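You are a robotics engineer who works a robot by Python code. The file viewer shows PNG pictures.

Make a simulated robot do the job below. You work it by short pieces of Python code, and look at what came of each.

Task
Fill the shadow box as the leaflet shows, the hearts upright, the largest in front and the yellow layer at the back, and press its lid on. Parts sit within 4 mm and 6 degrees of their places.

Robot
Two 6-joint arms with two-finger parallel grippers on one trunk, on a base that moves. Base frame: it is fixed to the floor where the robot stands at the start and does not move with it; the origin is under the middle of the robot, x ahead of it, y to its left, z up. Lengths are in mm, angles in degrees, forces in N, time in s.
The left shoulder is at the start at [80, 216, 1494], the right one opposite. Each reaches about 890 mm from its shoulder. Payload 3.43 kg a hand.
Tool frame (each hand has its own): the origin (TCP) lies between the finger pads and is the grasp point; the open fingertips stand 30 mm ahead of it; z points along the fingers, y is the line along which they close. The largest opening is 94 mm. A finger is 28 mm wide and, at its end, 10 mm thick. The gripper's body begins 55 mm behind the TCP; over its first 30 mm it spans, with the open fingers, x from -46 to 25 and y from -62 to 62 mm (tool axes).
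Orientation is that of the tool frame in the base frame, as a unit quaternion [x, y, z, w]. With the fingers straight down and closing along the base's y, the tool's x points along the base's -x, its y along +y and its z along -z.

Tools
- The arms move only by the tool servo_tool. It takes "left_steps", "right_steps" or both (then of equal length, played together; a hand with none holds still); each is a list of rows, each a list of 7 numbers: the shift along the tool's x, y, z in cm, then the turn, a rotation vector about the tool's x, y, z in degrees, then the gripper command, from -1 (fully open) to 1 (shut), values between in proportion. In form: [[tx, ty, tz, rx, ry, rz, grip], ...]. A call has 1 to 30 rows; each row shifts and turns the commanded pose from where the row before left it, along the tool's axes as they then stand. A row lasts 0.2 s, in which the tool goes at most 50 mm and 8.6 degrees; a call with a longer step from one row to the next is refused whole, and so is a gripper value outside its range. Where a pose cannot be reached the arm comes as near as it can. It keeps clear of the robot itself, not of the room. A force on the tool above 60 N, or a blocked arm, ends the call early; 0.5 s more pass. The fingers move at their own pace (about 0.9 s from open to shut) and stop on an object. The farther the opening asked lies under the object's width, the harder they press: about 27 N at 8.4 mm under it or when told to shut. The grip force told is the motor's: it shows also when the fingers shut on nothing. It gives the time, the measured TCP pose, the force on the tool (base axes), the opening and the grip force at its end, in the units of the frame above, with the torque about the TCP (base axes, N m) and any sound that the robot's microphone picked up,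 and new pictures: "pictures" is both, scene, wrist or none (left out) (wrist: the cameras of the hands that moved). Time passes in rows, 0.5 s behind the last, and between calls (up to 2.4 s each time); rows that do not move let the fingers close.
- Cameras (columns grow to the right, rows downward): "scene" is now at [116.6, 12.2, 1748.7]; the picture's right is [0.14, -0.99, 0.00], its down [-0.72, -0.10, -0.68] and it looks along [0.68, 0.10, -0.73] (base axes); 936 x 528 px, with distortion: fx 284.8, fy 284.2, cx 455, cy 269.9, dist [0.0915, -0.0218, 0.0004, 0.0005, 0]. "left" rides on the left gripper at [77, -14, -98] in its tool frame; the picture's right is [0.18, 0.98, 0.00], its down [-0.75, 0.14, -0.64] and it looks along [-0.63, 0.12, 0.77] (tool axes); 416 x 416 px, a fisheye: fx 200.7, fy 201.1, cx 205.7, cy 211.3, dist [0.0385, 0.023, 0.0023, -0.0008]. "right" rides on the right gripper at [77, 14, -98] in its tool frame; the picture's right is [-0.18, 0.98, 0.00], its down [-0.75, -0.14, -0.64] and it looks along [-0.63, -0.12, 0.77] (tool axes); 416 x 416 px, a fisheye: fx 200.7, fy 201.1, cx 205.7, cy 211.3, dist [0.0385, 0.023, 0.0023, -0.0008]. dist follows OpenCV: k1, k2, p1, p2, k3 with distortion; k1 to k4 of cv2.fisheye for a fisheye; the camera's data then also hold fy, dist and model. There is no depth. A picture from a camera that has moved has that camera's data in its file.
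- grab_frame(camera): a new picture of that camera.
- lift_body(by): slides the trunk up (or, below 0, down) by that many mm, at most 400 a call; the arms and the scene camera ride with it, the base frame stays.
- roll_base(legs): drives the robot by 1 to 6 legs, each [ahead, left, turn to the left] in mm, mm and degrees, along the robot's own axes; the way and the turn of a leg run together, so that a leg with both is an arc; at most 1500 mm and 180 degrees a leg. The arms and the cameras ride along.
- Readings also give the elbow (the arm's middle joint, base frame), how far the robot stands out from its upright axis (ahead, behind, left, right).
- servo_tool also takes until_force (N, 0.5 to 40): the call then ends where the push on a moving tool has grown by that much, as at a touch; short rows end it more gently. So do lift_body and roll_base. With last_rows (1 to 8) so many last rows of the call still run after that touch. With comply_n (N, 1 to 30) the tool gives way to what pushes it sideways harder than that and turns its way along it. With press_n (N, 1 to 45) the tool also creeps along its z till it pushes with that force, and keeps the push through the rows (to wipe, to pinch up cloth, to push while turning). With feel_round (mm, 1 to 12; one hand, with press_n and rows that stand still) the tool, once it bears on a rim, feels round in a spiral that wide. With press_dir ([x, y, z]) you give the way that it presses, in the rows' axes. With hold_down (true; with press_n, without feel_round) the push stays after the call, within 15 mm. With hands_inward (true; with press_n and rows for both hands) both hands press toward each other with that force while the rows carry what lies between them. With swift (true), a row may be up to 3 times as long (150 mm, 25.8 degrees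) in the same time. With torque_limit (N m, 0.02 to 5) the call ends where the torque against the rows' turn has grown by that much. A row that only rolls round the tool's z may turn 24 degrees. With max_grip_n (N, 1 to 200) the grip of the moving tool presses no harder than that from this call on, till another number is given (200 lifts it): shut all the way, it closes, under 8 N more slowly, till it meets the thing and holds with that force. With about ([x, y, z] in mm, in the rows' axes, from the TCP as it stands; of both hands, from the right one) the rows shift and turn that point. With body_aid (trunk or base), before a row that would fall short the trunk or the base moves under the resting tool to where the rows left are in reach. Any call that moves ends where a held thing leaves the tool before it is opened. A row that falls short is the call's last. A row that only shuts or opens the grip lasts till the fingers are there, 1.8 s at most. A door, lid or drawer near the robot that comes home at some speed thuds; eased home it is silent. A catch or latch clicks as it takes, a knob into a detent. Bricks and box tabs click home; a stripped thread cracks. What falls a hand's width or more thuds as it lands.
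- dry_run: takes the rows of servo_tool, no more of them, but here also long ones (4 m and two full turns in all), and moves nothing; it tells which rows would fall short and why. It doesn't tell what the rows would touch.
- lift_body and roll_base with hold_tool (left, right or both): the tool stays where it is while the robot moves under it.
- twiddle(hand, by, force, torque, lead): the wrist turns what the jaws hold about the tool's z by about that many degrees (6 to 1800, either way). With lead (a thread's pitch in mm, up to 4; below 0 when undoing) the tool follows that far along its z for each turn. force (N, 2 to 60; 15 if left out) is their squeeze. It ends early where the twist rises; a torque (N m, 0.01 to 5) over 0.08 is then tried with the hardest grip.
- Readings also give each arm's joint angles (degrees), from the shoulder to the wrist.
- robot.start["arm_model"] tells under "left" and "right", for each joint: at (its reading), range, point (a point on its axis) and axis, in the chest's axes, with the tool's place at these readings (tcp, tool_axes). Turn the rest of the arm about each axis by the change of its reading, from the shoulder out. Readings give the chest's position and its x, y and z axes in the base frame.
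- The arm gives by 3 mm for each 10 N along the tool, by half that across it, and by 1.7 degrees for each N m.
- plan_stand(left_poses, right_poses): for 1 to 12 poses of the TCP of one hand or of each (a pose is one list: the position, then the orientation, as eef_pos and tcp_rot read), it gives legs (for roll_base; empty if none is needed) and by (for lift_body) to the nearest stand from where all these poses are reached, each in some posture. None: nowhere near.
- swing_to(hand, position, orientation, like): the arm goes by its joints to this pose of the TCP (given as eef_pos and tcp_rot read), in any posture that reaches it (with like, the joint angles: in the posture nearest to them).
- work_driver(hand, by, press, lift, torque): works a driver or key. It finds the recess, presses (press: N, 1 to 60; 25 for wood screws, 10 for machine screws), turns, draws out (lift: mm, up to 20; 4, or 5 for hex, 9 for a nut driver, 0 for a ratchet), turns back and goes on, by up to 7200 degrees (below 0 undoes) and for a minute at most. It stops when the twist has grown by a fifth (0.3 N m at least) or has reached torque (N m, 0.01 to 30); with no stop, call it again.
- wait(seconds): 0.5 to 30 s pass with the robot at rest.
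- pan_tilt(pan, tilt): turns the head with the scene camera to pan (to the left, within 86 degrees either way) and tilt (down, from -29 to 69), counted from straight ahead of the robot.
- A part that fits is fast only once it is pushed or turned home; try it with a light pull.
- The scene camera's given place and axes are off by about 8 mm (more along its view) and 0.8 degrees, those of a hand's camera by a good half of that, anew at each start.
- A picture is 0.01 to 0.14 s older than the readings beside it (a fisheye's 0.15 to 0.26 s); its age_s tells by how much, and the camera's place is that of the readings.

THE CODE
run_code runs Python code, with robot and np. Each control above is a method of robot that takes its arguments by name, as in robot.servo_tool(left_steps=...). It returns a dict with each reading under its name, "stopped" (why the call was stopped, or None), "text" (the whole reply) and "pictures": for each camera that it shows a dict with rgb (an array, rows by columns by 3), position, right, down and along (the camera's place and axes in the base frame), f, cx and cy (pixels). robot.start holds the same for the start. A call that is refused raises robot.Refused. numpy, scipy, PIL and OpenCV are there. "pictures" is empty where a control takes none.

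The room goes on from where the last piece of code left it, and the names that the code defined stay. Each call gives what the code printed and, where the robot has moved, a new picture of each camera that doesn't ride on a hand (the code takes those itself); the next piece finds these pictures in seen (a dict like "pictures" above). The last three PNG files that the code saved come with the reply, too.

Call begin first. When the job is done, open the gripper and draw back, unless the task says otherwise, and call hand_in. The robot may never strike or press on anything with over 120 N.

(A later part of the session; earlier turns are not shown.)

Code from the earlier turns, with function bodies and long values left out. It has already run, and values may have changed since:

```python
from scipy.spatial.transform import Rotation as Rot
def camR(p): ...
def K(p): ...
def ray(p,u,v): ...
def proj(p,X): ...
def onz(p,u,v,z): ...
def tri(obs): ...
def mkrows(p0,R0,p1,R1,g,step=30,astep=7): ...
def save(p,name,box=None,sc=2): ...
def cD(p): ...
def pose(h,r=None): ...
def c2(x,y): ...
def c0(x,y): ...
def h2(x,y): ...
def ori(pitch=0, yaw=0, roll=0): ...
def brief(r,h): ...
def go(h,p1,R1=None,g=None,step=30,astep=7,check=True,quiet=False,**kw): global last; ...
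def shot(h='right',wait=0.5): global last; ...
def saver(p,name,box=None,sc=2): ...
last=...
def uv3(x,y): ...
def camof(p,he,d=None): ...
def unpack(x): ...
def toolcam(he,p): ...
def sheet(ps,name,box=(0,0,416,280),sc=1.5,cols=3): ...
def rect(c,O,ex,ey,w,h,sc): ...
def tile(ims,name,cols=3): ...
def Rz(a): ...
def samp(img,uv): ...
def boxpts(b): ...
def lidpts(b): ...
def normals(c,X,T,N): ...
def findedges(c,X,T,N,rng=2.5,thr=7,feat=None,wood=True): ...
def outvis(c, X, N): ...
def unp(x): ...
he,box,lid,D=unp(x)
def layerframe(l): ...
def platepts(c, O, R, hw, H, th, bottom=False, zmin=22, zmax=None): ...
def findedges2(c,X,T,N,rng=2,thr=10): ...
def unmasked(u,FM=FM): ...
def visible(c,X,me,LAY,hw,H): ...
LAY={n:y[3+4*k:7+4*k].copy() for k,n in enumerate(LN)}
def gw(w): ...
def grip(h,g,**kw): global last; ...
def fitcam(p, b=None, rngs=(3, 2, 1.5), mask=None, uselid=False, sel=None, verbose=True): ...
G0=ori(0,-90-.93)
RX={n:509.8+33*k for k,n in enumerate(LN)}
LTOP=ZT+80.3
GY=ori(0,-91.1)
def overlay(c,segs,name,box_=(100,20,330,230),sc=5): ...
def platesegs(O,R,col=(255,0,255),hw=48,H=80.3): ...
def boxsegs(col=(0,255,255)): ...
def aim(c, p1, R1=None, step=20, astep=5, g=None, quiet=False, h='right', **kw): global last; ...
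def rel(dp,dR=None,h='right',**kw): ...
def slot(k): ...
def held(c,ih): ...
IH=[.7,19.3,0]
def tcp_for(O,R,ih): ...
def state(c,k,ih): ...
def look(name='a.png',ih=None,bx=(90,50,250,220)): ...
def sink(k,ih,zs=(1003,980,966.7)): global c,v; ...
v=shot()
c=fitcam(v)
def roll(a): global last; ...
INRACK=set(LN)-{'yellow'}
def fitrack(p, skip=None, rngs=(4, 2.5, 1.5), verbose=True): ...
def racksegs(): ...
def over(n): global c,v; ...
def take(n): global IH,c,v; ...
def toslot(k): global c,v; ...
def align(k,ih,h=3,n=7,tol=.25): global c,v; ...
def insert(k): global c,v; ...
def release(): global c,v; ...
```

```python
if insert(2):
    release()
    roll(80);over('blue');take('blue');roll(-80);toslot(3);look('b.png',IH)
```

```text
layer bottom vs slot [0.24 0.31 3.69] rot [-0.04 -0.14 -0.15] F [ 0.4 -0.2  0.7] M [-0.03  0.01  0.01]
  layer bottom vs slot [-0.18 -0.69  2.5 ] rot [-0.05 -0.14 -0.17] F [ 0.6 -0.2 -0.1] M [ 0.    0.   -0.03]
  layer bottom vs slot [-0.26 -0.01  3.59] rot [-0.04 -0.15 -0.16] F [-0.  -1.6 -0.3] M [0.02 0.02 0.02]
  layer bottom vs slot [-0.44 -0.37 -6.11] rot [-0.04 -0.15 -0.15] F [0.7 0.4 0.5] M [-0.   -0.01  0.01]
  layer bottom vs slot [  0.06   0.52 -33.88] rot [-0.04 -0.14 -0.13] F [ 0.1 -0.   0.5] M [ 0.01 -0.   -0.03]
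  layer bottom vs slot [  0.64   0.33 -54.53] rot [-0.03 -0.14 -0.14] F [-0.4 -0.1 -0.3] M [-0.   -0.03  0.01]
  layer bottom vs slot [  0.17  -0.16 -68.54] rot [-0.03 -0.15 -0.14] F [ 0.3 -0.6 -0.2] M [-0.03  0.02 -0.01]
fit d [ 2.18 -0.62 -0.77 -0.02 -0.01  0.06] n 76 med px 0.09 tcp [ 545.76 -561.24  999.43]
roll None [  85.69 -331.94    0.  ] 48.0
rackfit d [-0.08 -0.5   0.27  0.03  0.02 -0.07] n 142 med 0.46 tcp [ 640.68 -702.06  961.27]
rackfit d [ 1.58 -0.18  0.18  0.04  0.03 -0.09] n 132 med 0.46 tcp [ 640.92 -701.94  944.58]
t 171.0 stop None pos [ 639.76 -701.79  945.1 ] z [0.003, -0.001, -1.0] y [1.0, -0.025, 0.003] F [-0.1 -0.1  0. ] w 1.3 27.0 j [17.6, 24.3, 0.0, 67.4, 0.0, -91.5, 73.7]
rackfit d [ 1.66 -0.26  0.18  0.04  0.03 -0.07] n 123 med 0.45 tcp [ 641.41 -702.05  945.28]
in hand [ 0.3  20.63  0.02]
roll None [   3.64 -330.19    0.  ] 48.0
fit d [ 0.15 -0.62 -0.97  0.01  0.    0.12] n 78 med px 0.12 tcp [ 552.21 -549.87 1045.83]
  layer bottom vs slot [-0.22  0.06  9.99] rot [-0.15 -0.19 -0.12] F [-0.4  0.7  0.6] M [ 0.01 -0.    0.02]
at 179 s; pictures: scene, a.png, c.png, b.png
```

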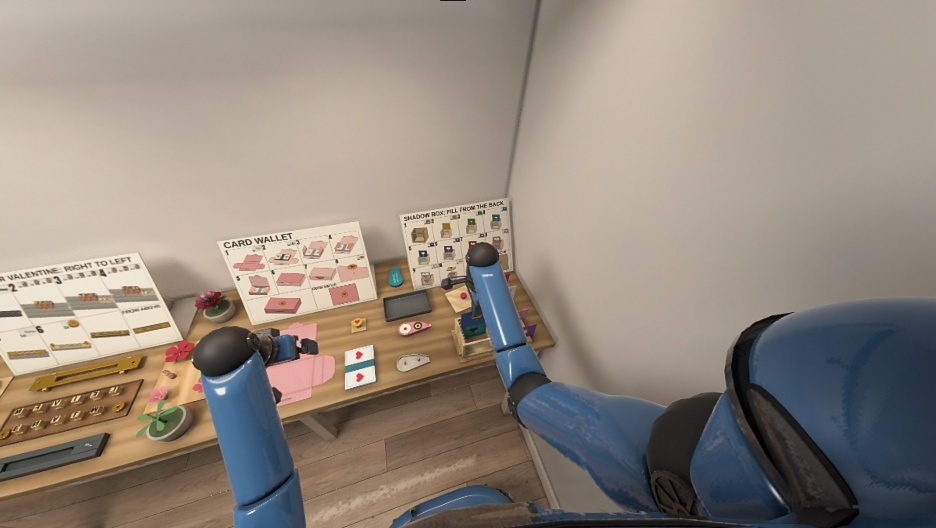

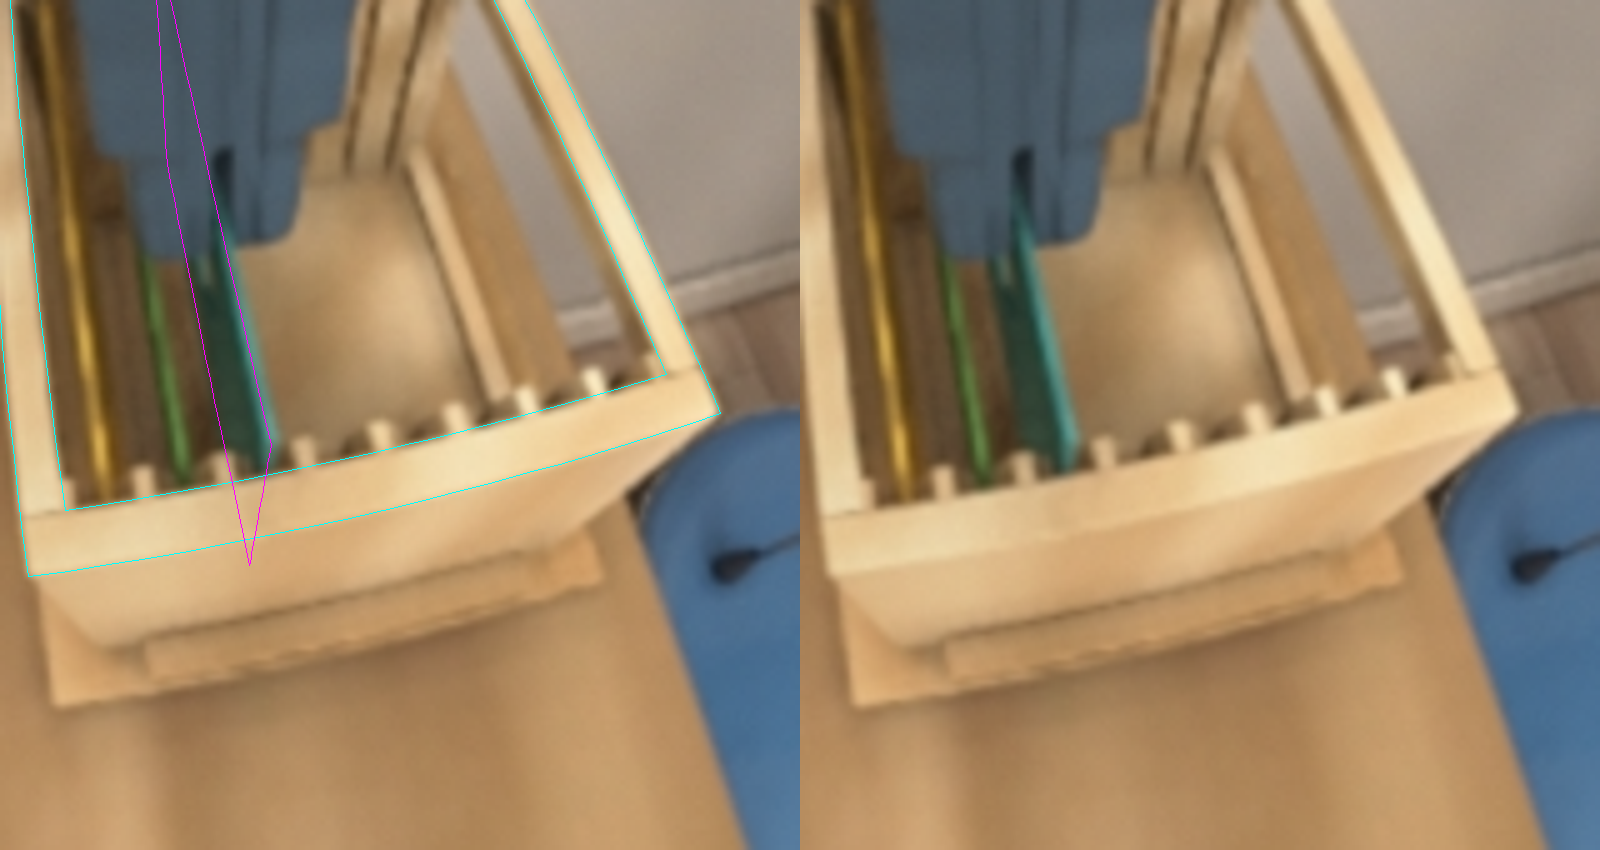

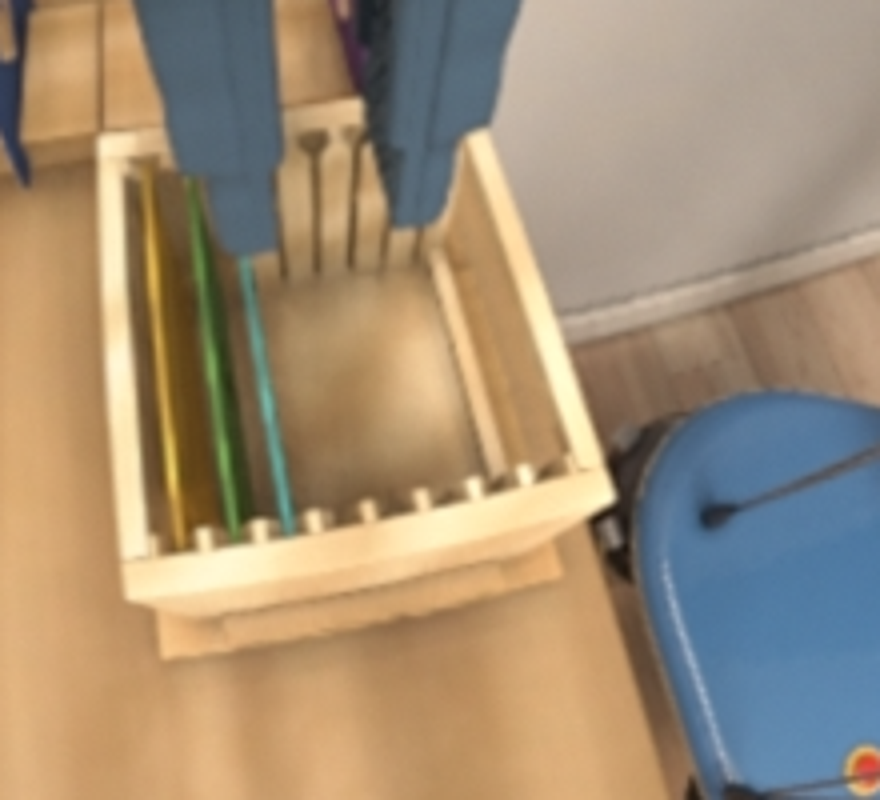

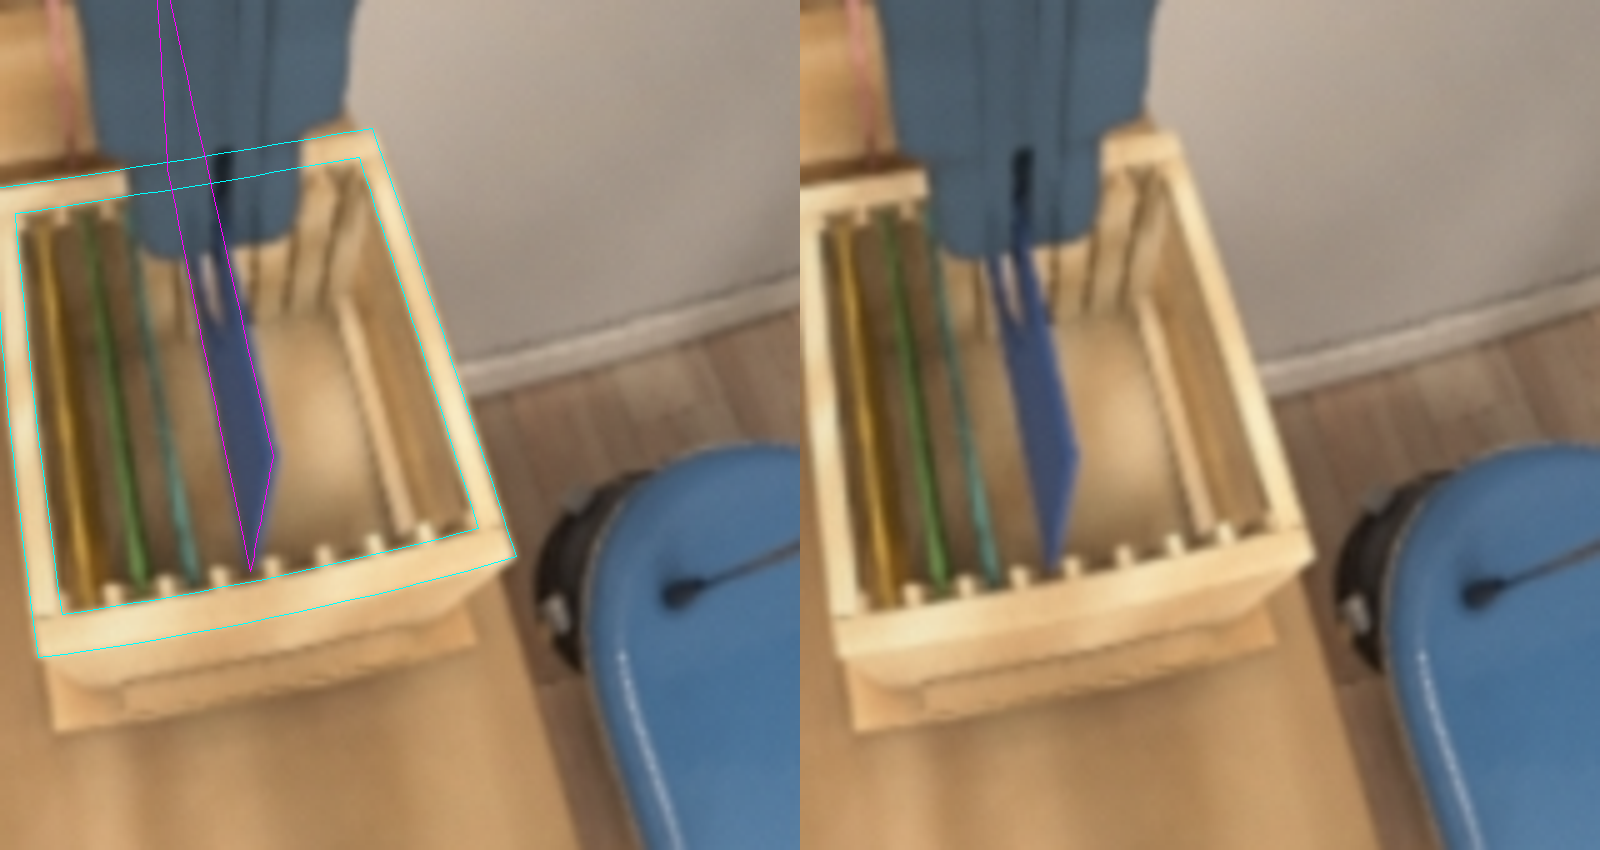

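```python
import os
if insert(3):
    release();os.remove('a.png')
    over('purple');take('purple');toslot(4);look('b.png',IH)
```

```text
layer bottom vs slot [0.32 0.23 3.13] rot [-0.15 -0.18 -0.12] F [ 0.5 -0.7 -0.3] M [-0.01  0.02  0.01]
  layer bottom vs slot [ 0.16 -0.6  -7.26] rot [-0.15 -0.19 -0.11] F [-0.7  0.7  0.7] M [-0.01 -0.01 -0.01]
  layer bottom vs slot [ -0.47  -0.03 -32.96] rot [-0.15 -0.19 -0.13] F [-0.7  0.5  0.4] M [-0.02  0.01  0.01]
  layer bottom vs slot [ -0.28  -0.24 -56.98] rot [-0.11 -0.3  -0.15] F [ 1.4 -1.  -0.3] M [-0.06 -0.05  0.02]
  layer bottom vs slot [ -0.28  -0.79 -68.26] rot [-0.15 -0.19 -0.13] F [ 0.1 -0.1  0.1] M [-0.05 -0.    0.01]
fit d [-0.19 -0.33  0.57 -0.01 -0.   -0.  ] n 76 med px 0.08 tcp [ 545.73 -559.79  998.87]
rackfit d [ 0.63 -1.18 -1.41  0.03  0.02 -0.02] n 103 med 0.54 tcp [ 510.17 -697.69  963.19]
rackfit d [ 0.37 -0.03 -1.57  0.02  0.02  0.03] n 92 med 0.51 tcp [ 509.86 -699.93  945.03]
t 196.7 stop None pos [ 509.7  -699.99  946.3 ] z [0.003, -0.003, -1.0] y [1.0, -0.018, 0.003] F [ 1.4 -0.4  0. ] w 1.0 27.3 j [19.3, 15.7, 0.0, 80.3, 0.0, -95.9, 71.5]
rackfit d [ 0.31  0.05 -1.48  0.02  0.02  0.04] n 83 med 0.47 tcp [ 510.01 -699.93  944.82]
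in hand [ 1.05 20.63  0.11]
fit d [ 0.1  -1.29 -0.88 -0.   -0.    0.02] n 80 med px 0.08 tcp [ 543.05 -550.12 1044.72]
  layer bottom vs slot [0.81 1.5  8.89] rot [ 0.49  0.27 -0.08] F [ 1.  -0.5  0.3] M [-0.02 -0.02  0.02]
at 202 s; pictures: scene, c.png, b.png
```

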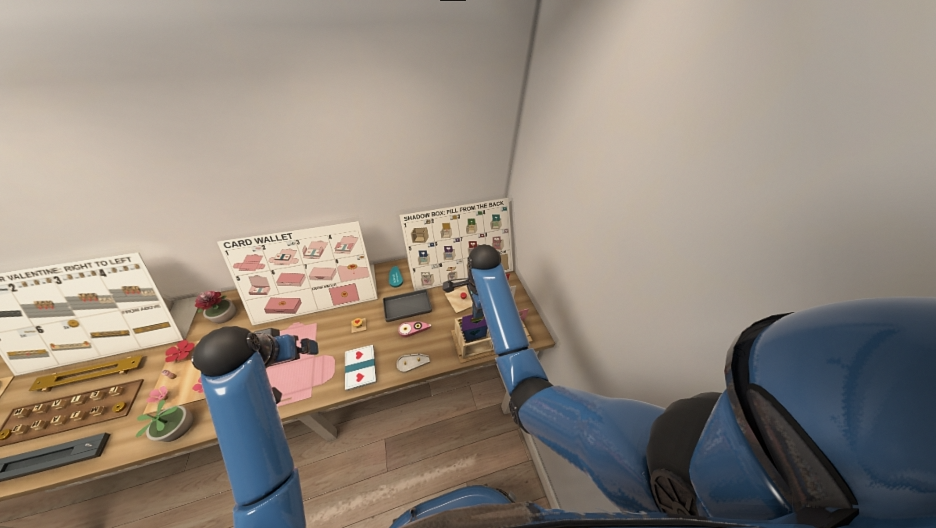

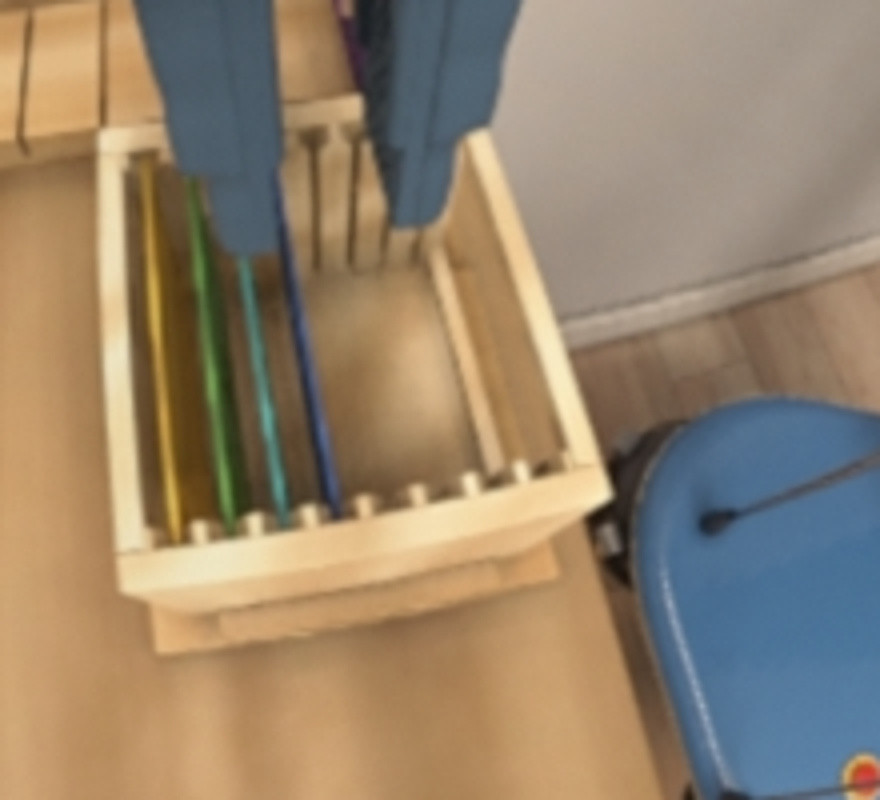

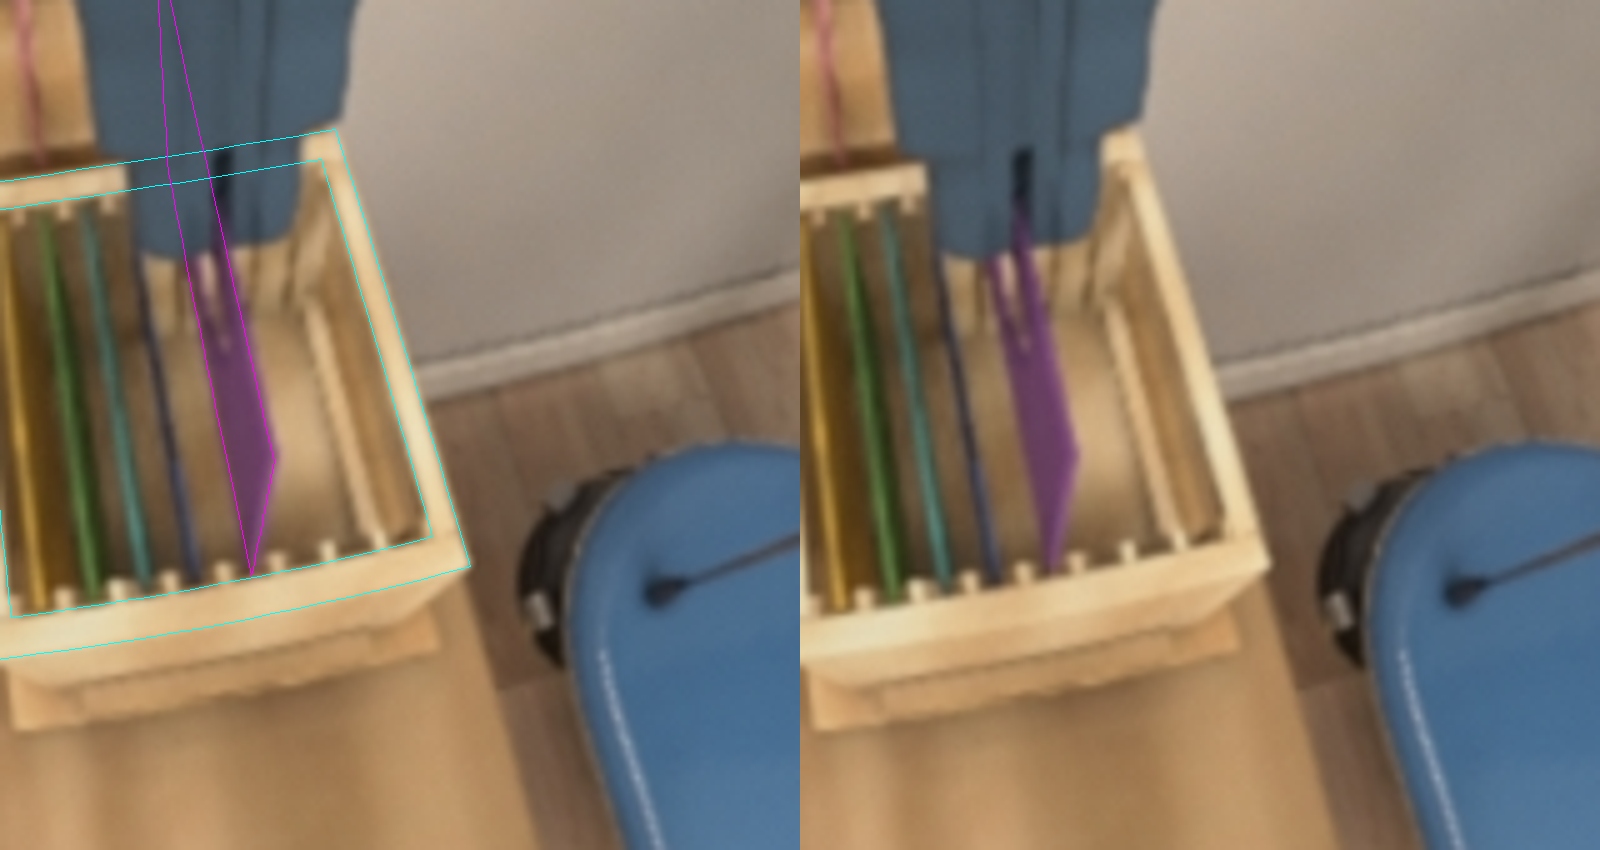

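```python
if insert(4):
    release();os.remove('a.png')
    roll(150);over('red');overlay(c,racksegs(),'a.png',(40,0,380,230),3);take('red');roll(-175);toslot(5);look('b.png',IH,(110,50,270,220))
```

```text
layer bottom vs slot [ 0.16 -0.2   3.34] rot [-0.21 -0.13 -0.05] F [ 0.8 -0.4 -0.9] M [0.   0.01 0.03]
t 205.0 stop stopped in row 6 (right hand): the force on the tool changed by as much as was asked; the commanded pose now lies on the row's line, as far along as the tool got pos [ 542.23 -549.07 1033.4 ] z [0.001, -0.004, -1.0] y [1.0, -0.018, 0.001] F [-0.9  0.4 -0.1] w 1.0 27.1 j [-0.1, 18.4, 0.0, 92.2, -0.3, -110.5, 90.8]
  layer bottom vs slot [ 1.03 -0.06 -2.77] rot [-0.08 -0.2  -0.06] F [0.7 0.9 0.6] M [ 0.01 -0.03  0.02]
at 206 s; pictures: scene, a.png
```

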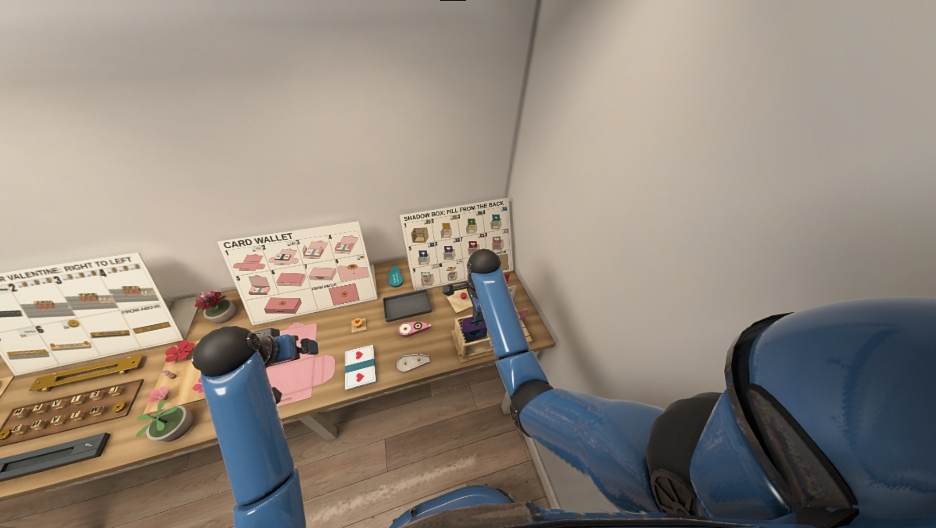

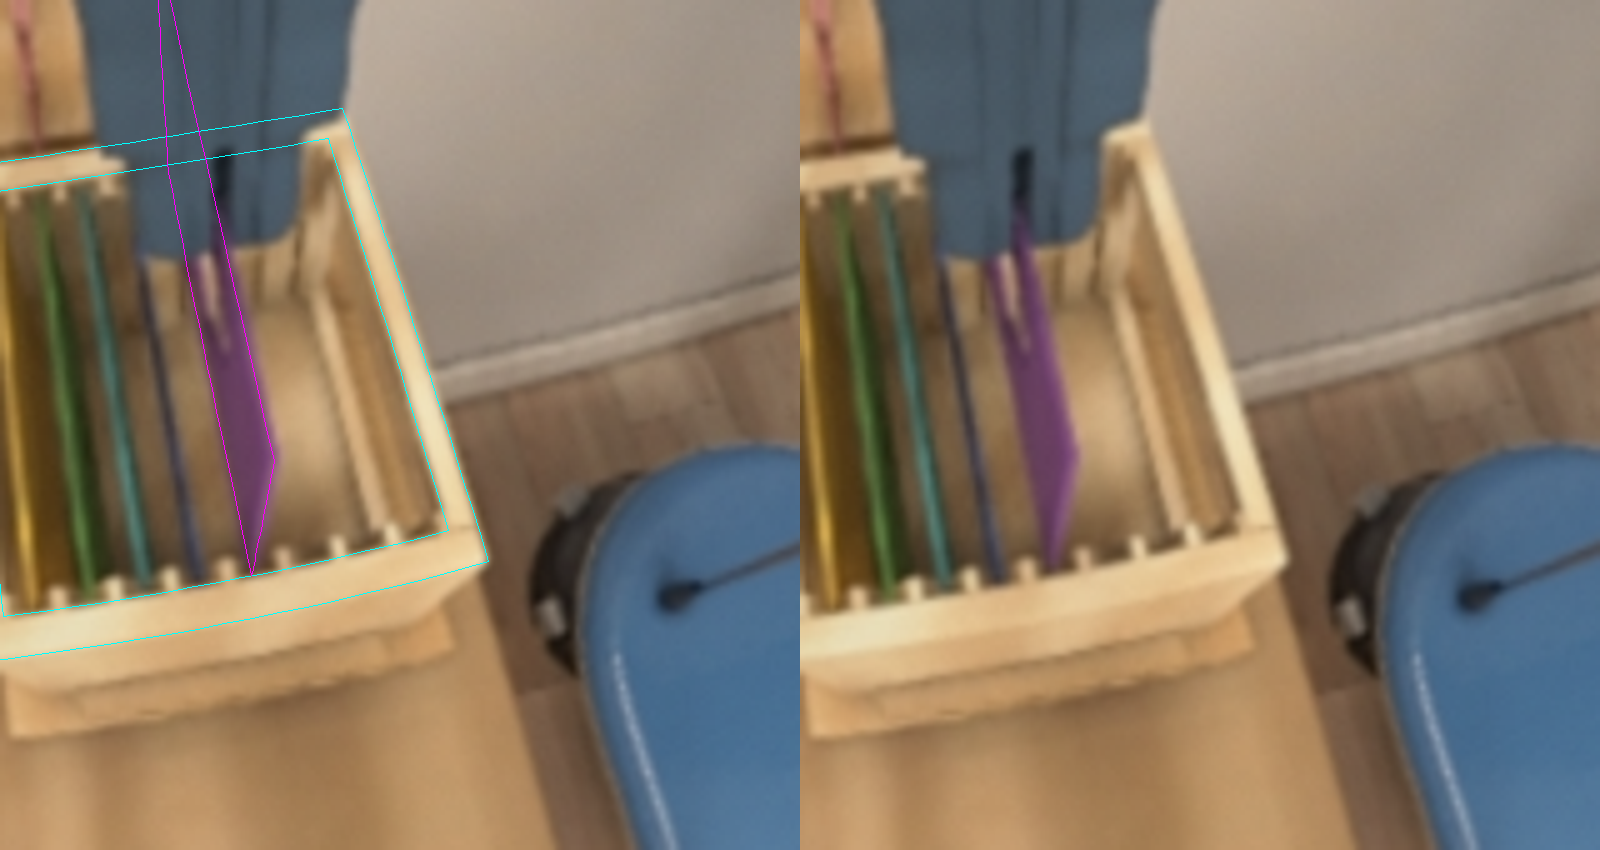

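```python
rel([-1.0,0.2,0],quiet=True)
v=shot();c=fitcam(v,verbose=False);state(c,4,IH);print(last['right_mean force'])
r=rel([0,0,-7],step=1,until_force=2,quiet=True)
v=shot();c=fitcam(v,verbose=False);state(c,4,IH);print(last['right_mean force']);look('a.png',IH,(110,50,270,220))
```

```text
layer bottom vs slot [-0.45  0.06 -3.11] rot [-0.11 -0.08 -0.04] F [ 0.   0.  -0.9] M [ 0.06  0.02 -0.02]
[0.58, 0.01, 0.2]
  layer bottom vs slot [  0.15   0.05 -10.64] rot [-0.22 -0.13 -0.08] F [-0.2 -0.4  0. ] M [-0.   -0.01  0.  ]
[-0.25, 0.15, 0.02]
at 209 s; pictures: scene, a.png
```

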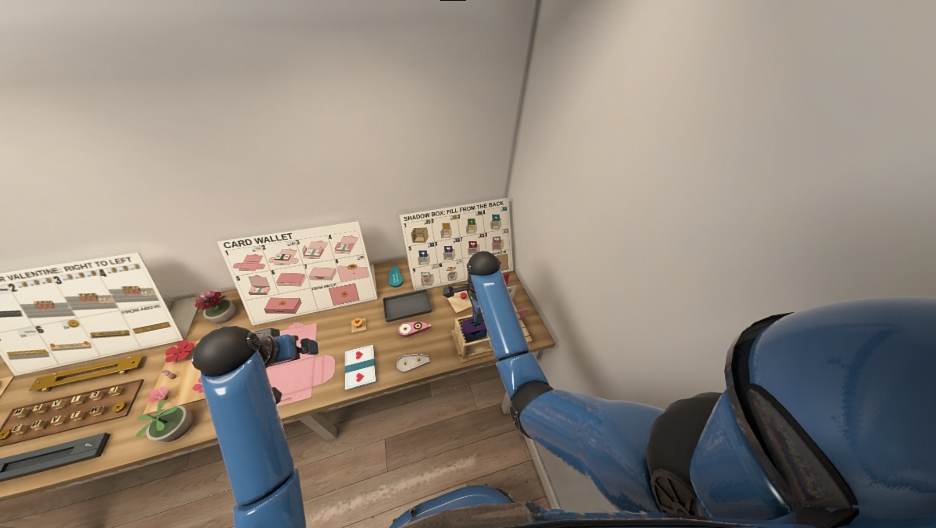

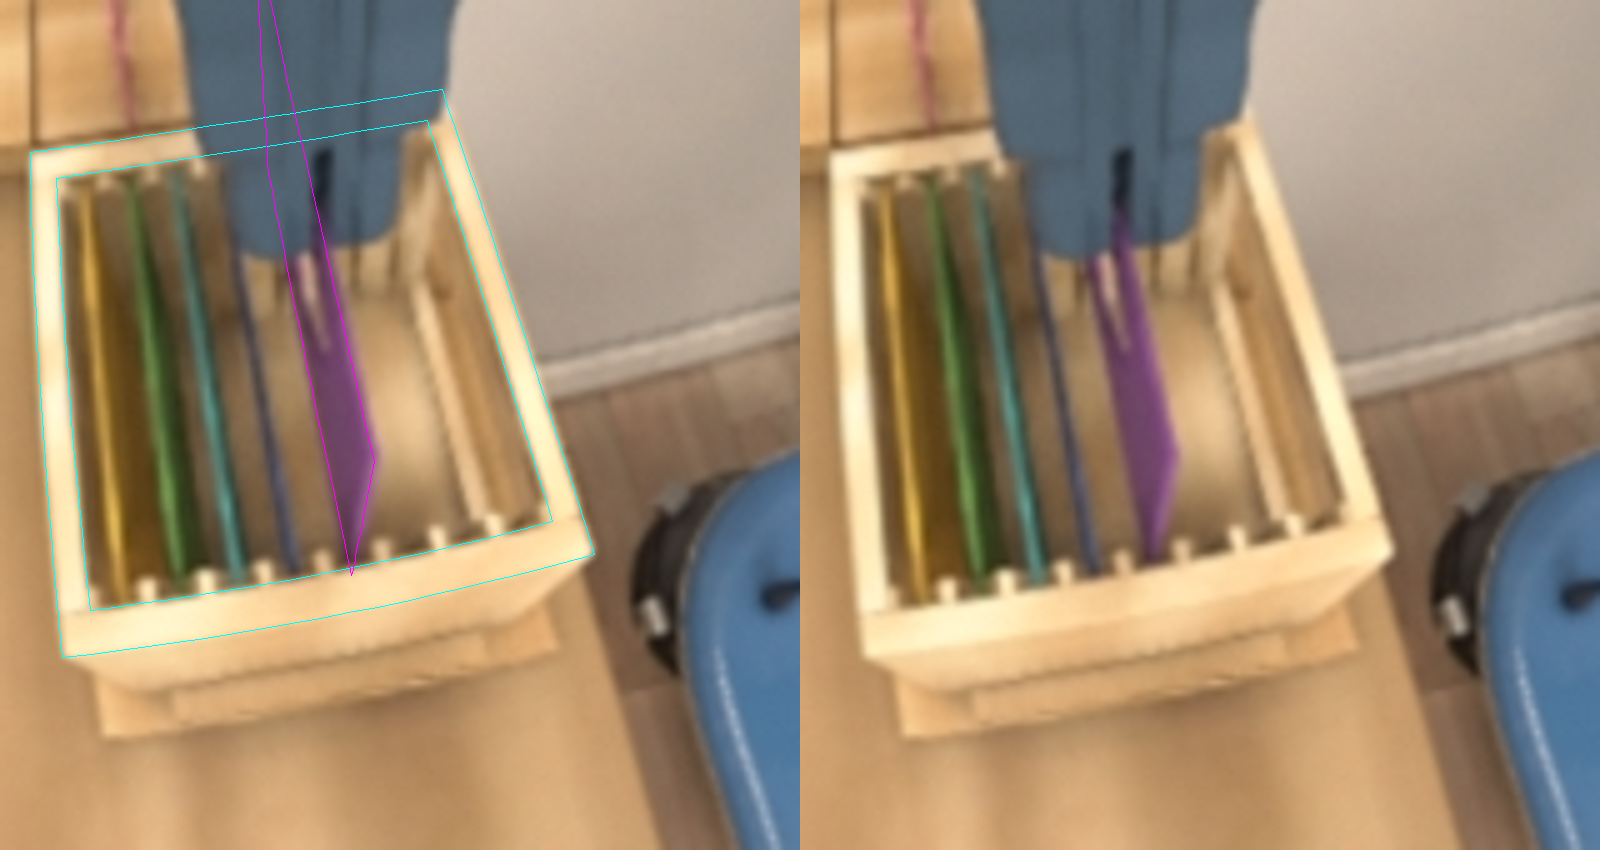

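```python
if sink(4,IH,(1003,980,966.3)):
    release()
    roll(150);over('red');overlay(c,racksegs(),'a.png',(40,0,380,230),3);take('red');roll(-175);toslot(5);look('b.png',IH,(110,50,270,220))
```

```text
layer bottom vs slot [ -0.12   0.01 -32.22] rot [-0.21 -0.12 -0.06] F [-0.6 -0.4  0.2] M [-0.01  0.   -0.01]
  layer bottom vs slot [ -0.36   0.69 -55.5 ] rot [-0.22 -0.37 -0.02] F [ 2.4 -0.4  0.4] M [ 0.01 -0.1   0.  ]
  layer bottom vs slot [ -0.28   0.09 -69.61] rot [-0.16 -0.22 -0.03] F [2.6 0.1 0.6] M [ 0.02 -0.11 -0.03]
fit d [ 1.19  1.24  0.05  0.   -0.01 -0.03] n 71 med px 0.06 tcp [ 546.66 -557.28  998.65]
roll None [ 152.58 -332.52    0.  ] 47.8
rackfit d [-1.01 -0.24  0.62 -0.01  0.07  0.  ] n 64 med 0.53 tcp [ 740.81 -704.37  966.62]
rackfit d [-0.62 -0.16 -0.72 -0.01  0.06  0.04] n 62 med 0.62 tcp [ 740.79 -703.85  944.58]
t 226.3 stop None pos [ 741.83 -703.85  944.2 ] z [-0.003, 0.008, -1.0] y [1.0, -0.027, -0.003] F [ 0.1 -1.4  0.4] w 1.1 27.0 j [16.9, 30.7, 0.0, 56.6, 0.4, -87.6, 74.2]
rackfit d [-1.24 -0.55  0.85  0.01  0.05 -0.01] n 54 med 0.84 tcp [ 740.59 -704.39  944.95]
in hand [ 0.48 20.47 -0.31]
roll None [ -18.17 -332.98    0.  ] 47.9
fit d [ 0.57  0.48 -0.49 -0.    0.    0.02] n 79 med px 0.10 tcp [ 531.67 -550.11 1044.51]
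  layer bottom vs slot [ 0.76 -0.12  8.83] rot [-0.1   0.09 -0.22] F [-0.5  0.6 -0.6] M [-0.05 -0.    0.  ]
at 235 s; pictures: scene, c.png, a.png, b.png
```

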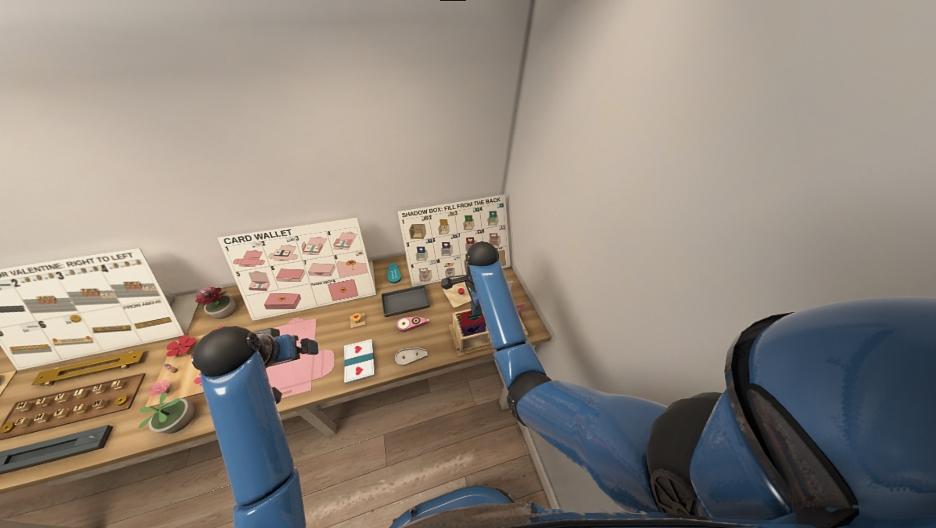

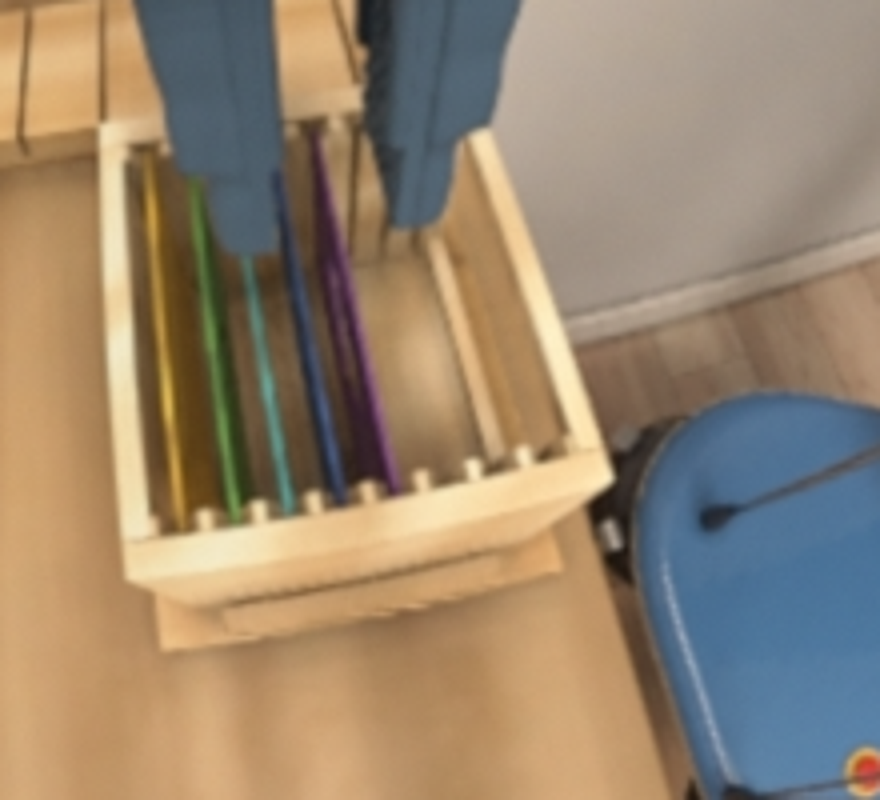

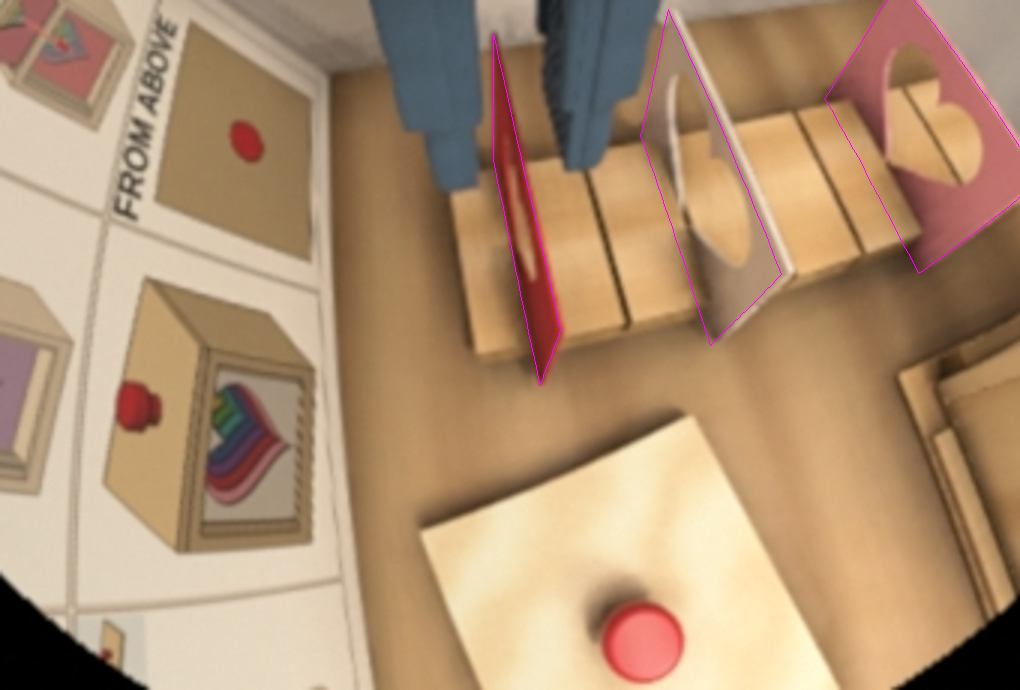

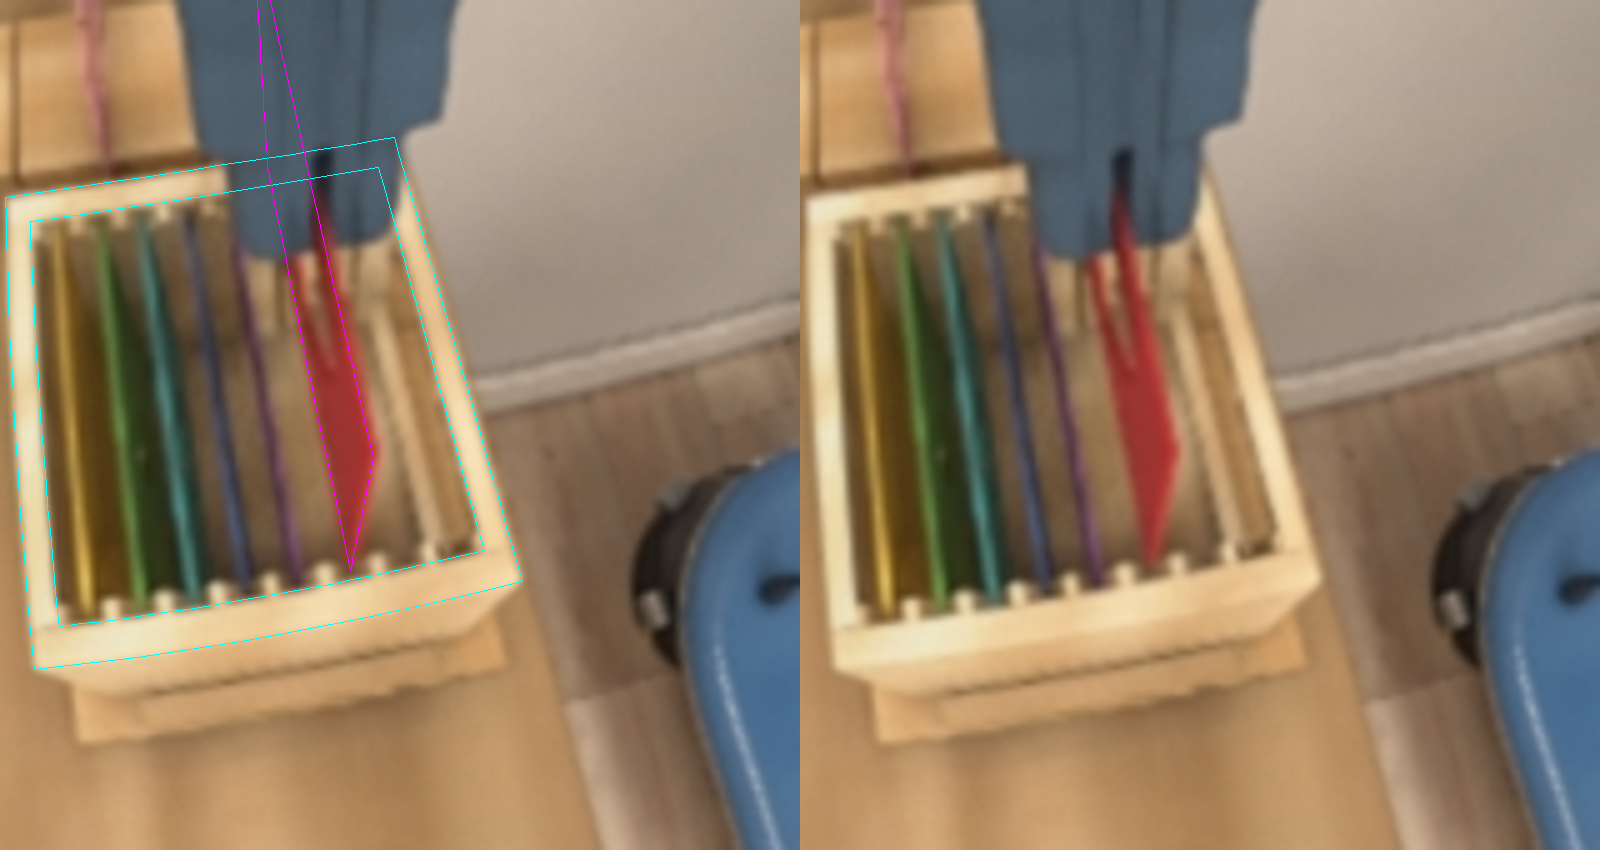

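```python
def slot(k): return Rz(box[3]).apply([38.5-11*k+.25,0,0])+box[:3]
if insert(5):
    release();os.remove('a.png')
    over('pink');take('pink');toslot(6);look('b.png',IH,(120,50,280,220))
```

```text
layer bottom vs slot [-0.03  0.3   3.04] rot [-0.09  0.09 -0.22] F [ 0.7 -0.3 -0.1] M [-0.04  0.03  0.04]
  layer bottom vs slot [0.29 0.28 2.99] rot [-0.09  0.09 -0.22] F [-0.3 -0.8 -0.7] M [-0.04  0.02 -0.02]
  layer bottom vs slot [0.26 0.28 2.97] rot [-0.09  0.09 -0.22] F [-0.  -0.1  0.4] M [ 0.06  0.   -0.01]
  layer bottom vs slot [0.26 0.29 2.98] rot [-0.09  0.09 -0.22] F [-0.2 -0.3  0. ] M [-0.05  0.01 -0.02]
  layer bottom vs slot [ 0.16 -0.82  2.31] rot [-0.1   0.08 -0.22] F [-0.6  0.4 -0.2] M [ 0.01  0.01 -0.01]
  layer bottom vs slot [ 0.4  -0.72  2.98] rot [-0.09  0.08 -0.22] F [ 0.5 -0.2 -0.8] M [-0.01  0.04  0.  ]
  layer bottom vs slot [-0.56  0.17  3.08] rot [-0.1   0.08 -0.21] F [0.5 0.8 0. ] M [ 0.02 -0.02  0.  ]
  layer bottom vs slot [ 0.11  0.52 -7.19] rot [-0.09  0.1  -0.2 ] F [ 0.3 -0.6  0.9] M [ 0.01 -0.01 -0.02]
  layer bottom vs slot [ -0.64   0.62 -32.5 ] rot [-0.2   0.05 -0.19] F [-0.4 -0.1  0. ] M [-0.03  0.02  0.01]
  layer bottom vs slot [ -0.18  -0.25 -55.62] rot [-0.1   0.09 -0.18] F [ 0.3 -0.6 -0.8] M [-0.03  0.05  0.01]
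  layer bottom vs slot [  0.18  -0.47 -69.16] rot [-0.26  0.15 -0.1 ] F [-0.1  2.5  1.1] M [ 0.16 -0.03  0.02]
fit d [ 0.27  1.26 -1.8  -0.   -0.   -0.  ] n 71 med px 0.09 tcp [ 545.94 -558.83  998.7 ]
rackfit d [ 0.15  1.13  0.28 -0.01  0.01 -0.22] n 73 med 0.58 tcp [ 573.97 -699.5   963.08]
rackfit d [-0.57  1.12 -0.09 -0.01  0.01 -0.2 ] n 68 med 0.71 tcp [ 575.77 -700.07  945.71]
t 258.6 stop None pos [ 576.76 -701.21  945.5 ] z [-0.006, 0.004, -1.0] y [1.0, -0.02, -0.006] F [ 0.4  0.2 -0.7] w 0.4 26.6 j [16.1, 32.6, 0.0, 53.6, 0.1, -86.5, 74.6]
rackfit d [-0.33  1.07 -0.49  0.    0.02 -0.1 ] n 57 med 0.64 tcp [ 576.43 -700.14  945.01]
in hand [ 0.02 21.06 -0.17]
fit d [ 0.88  0.9  -0.21  0.01 -0.    0.02] n 83 med px 0.12 tcp [ 519.3  -549.79 1045.09]
  layer bottom vs slot [-0.82 -0.89  8.82] rot [-0.3   0.06  0.39] F [-0.8 -0.   0.5] M [ 0.01  0.01 -0.03]
at 264 s; pictures: scene, c.png, b.png
```

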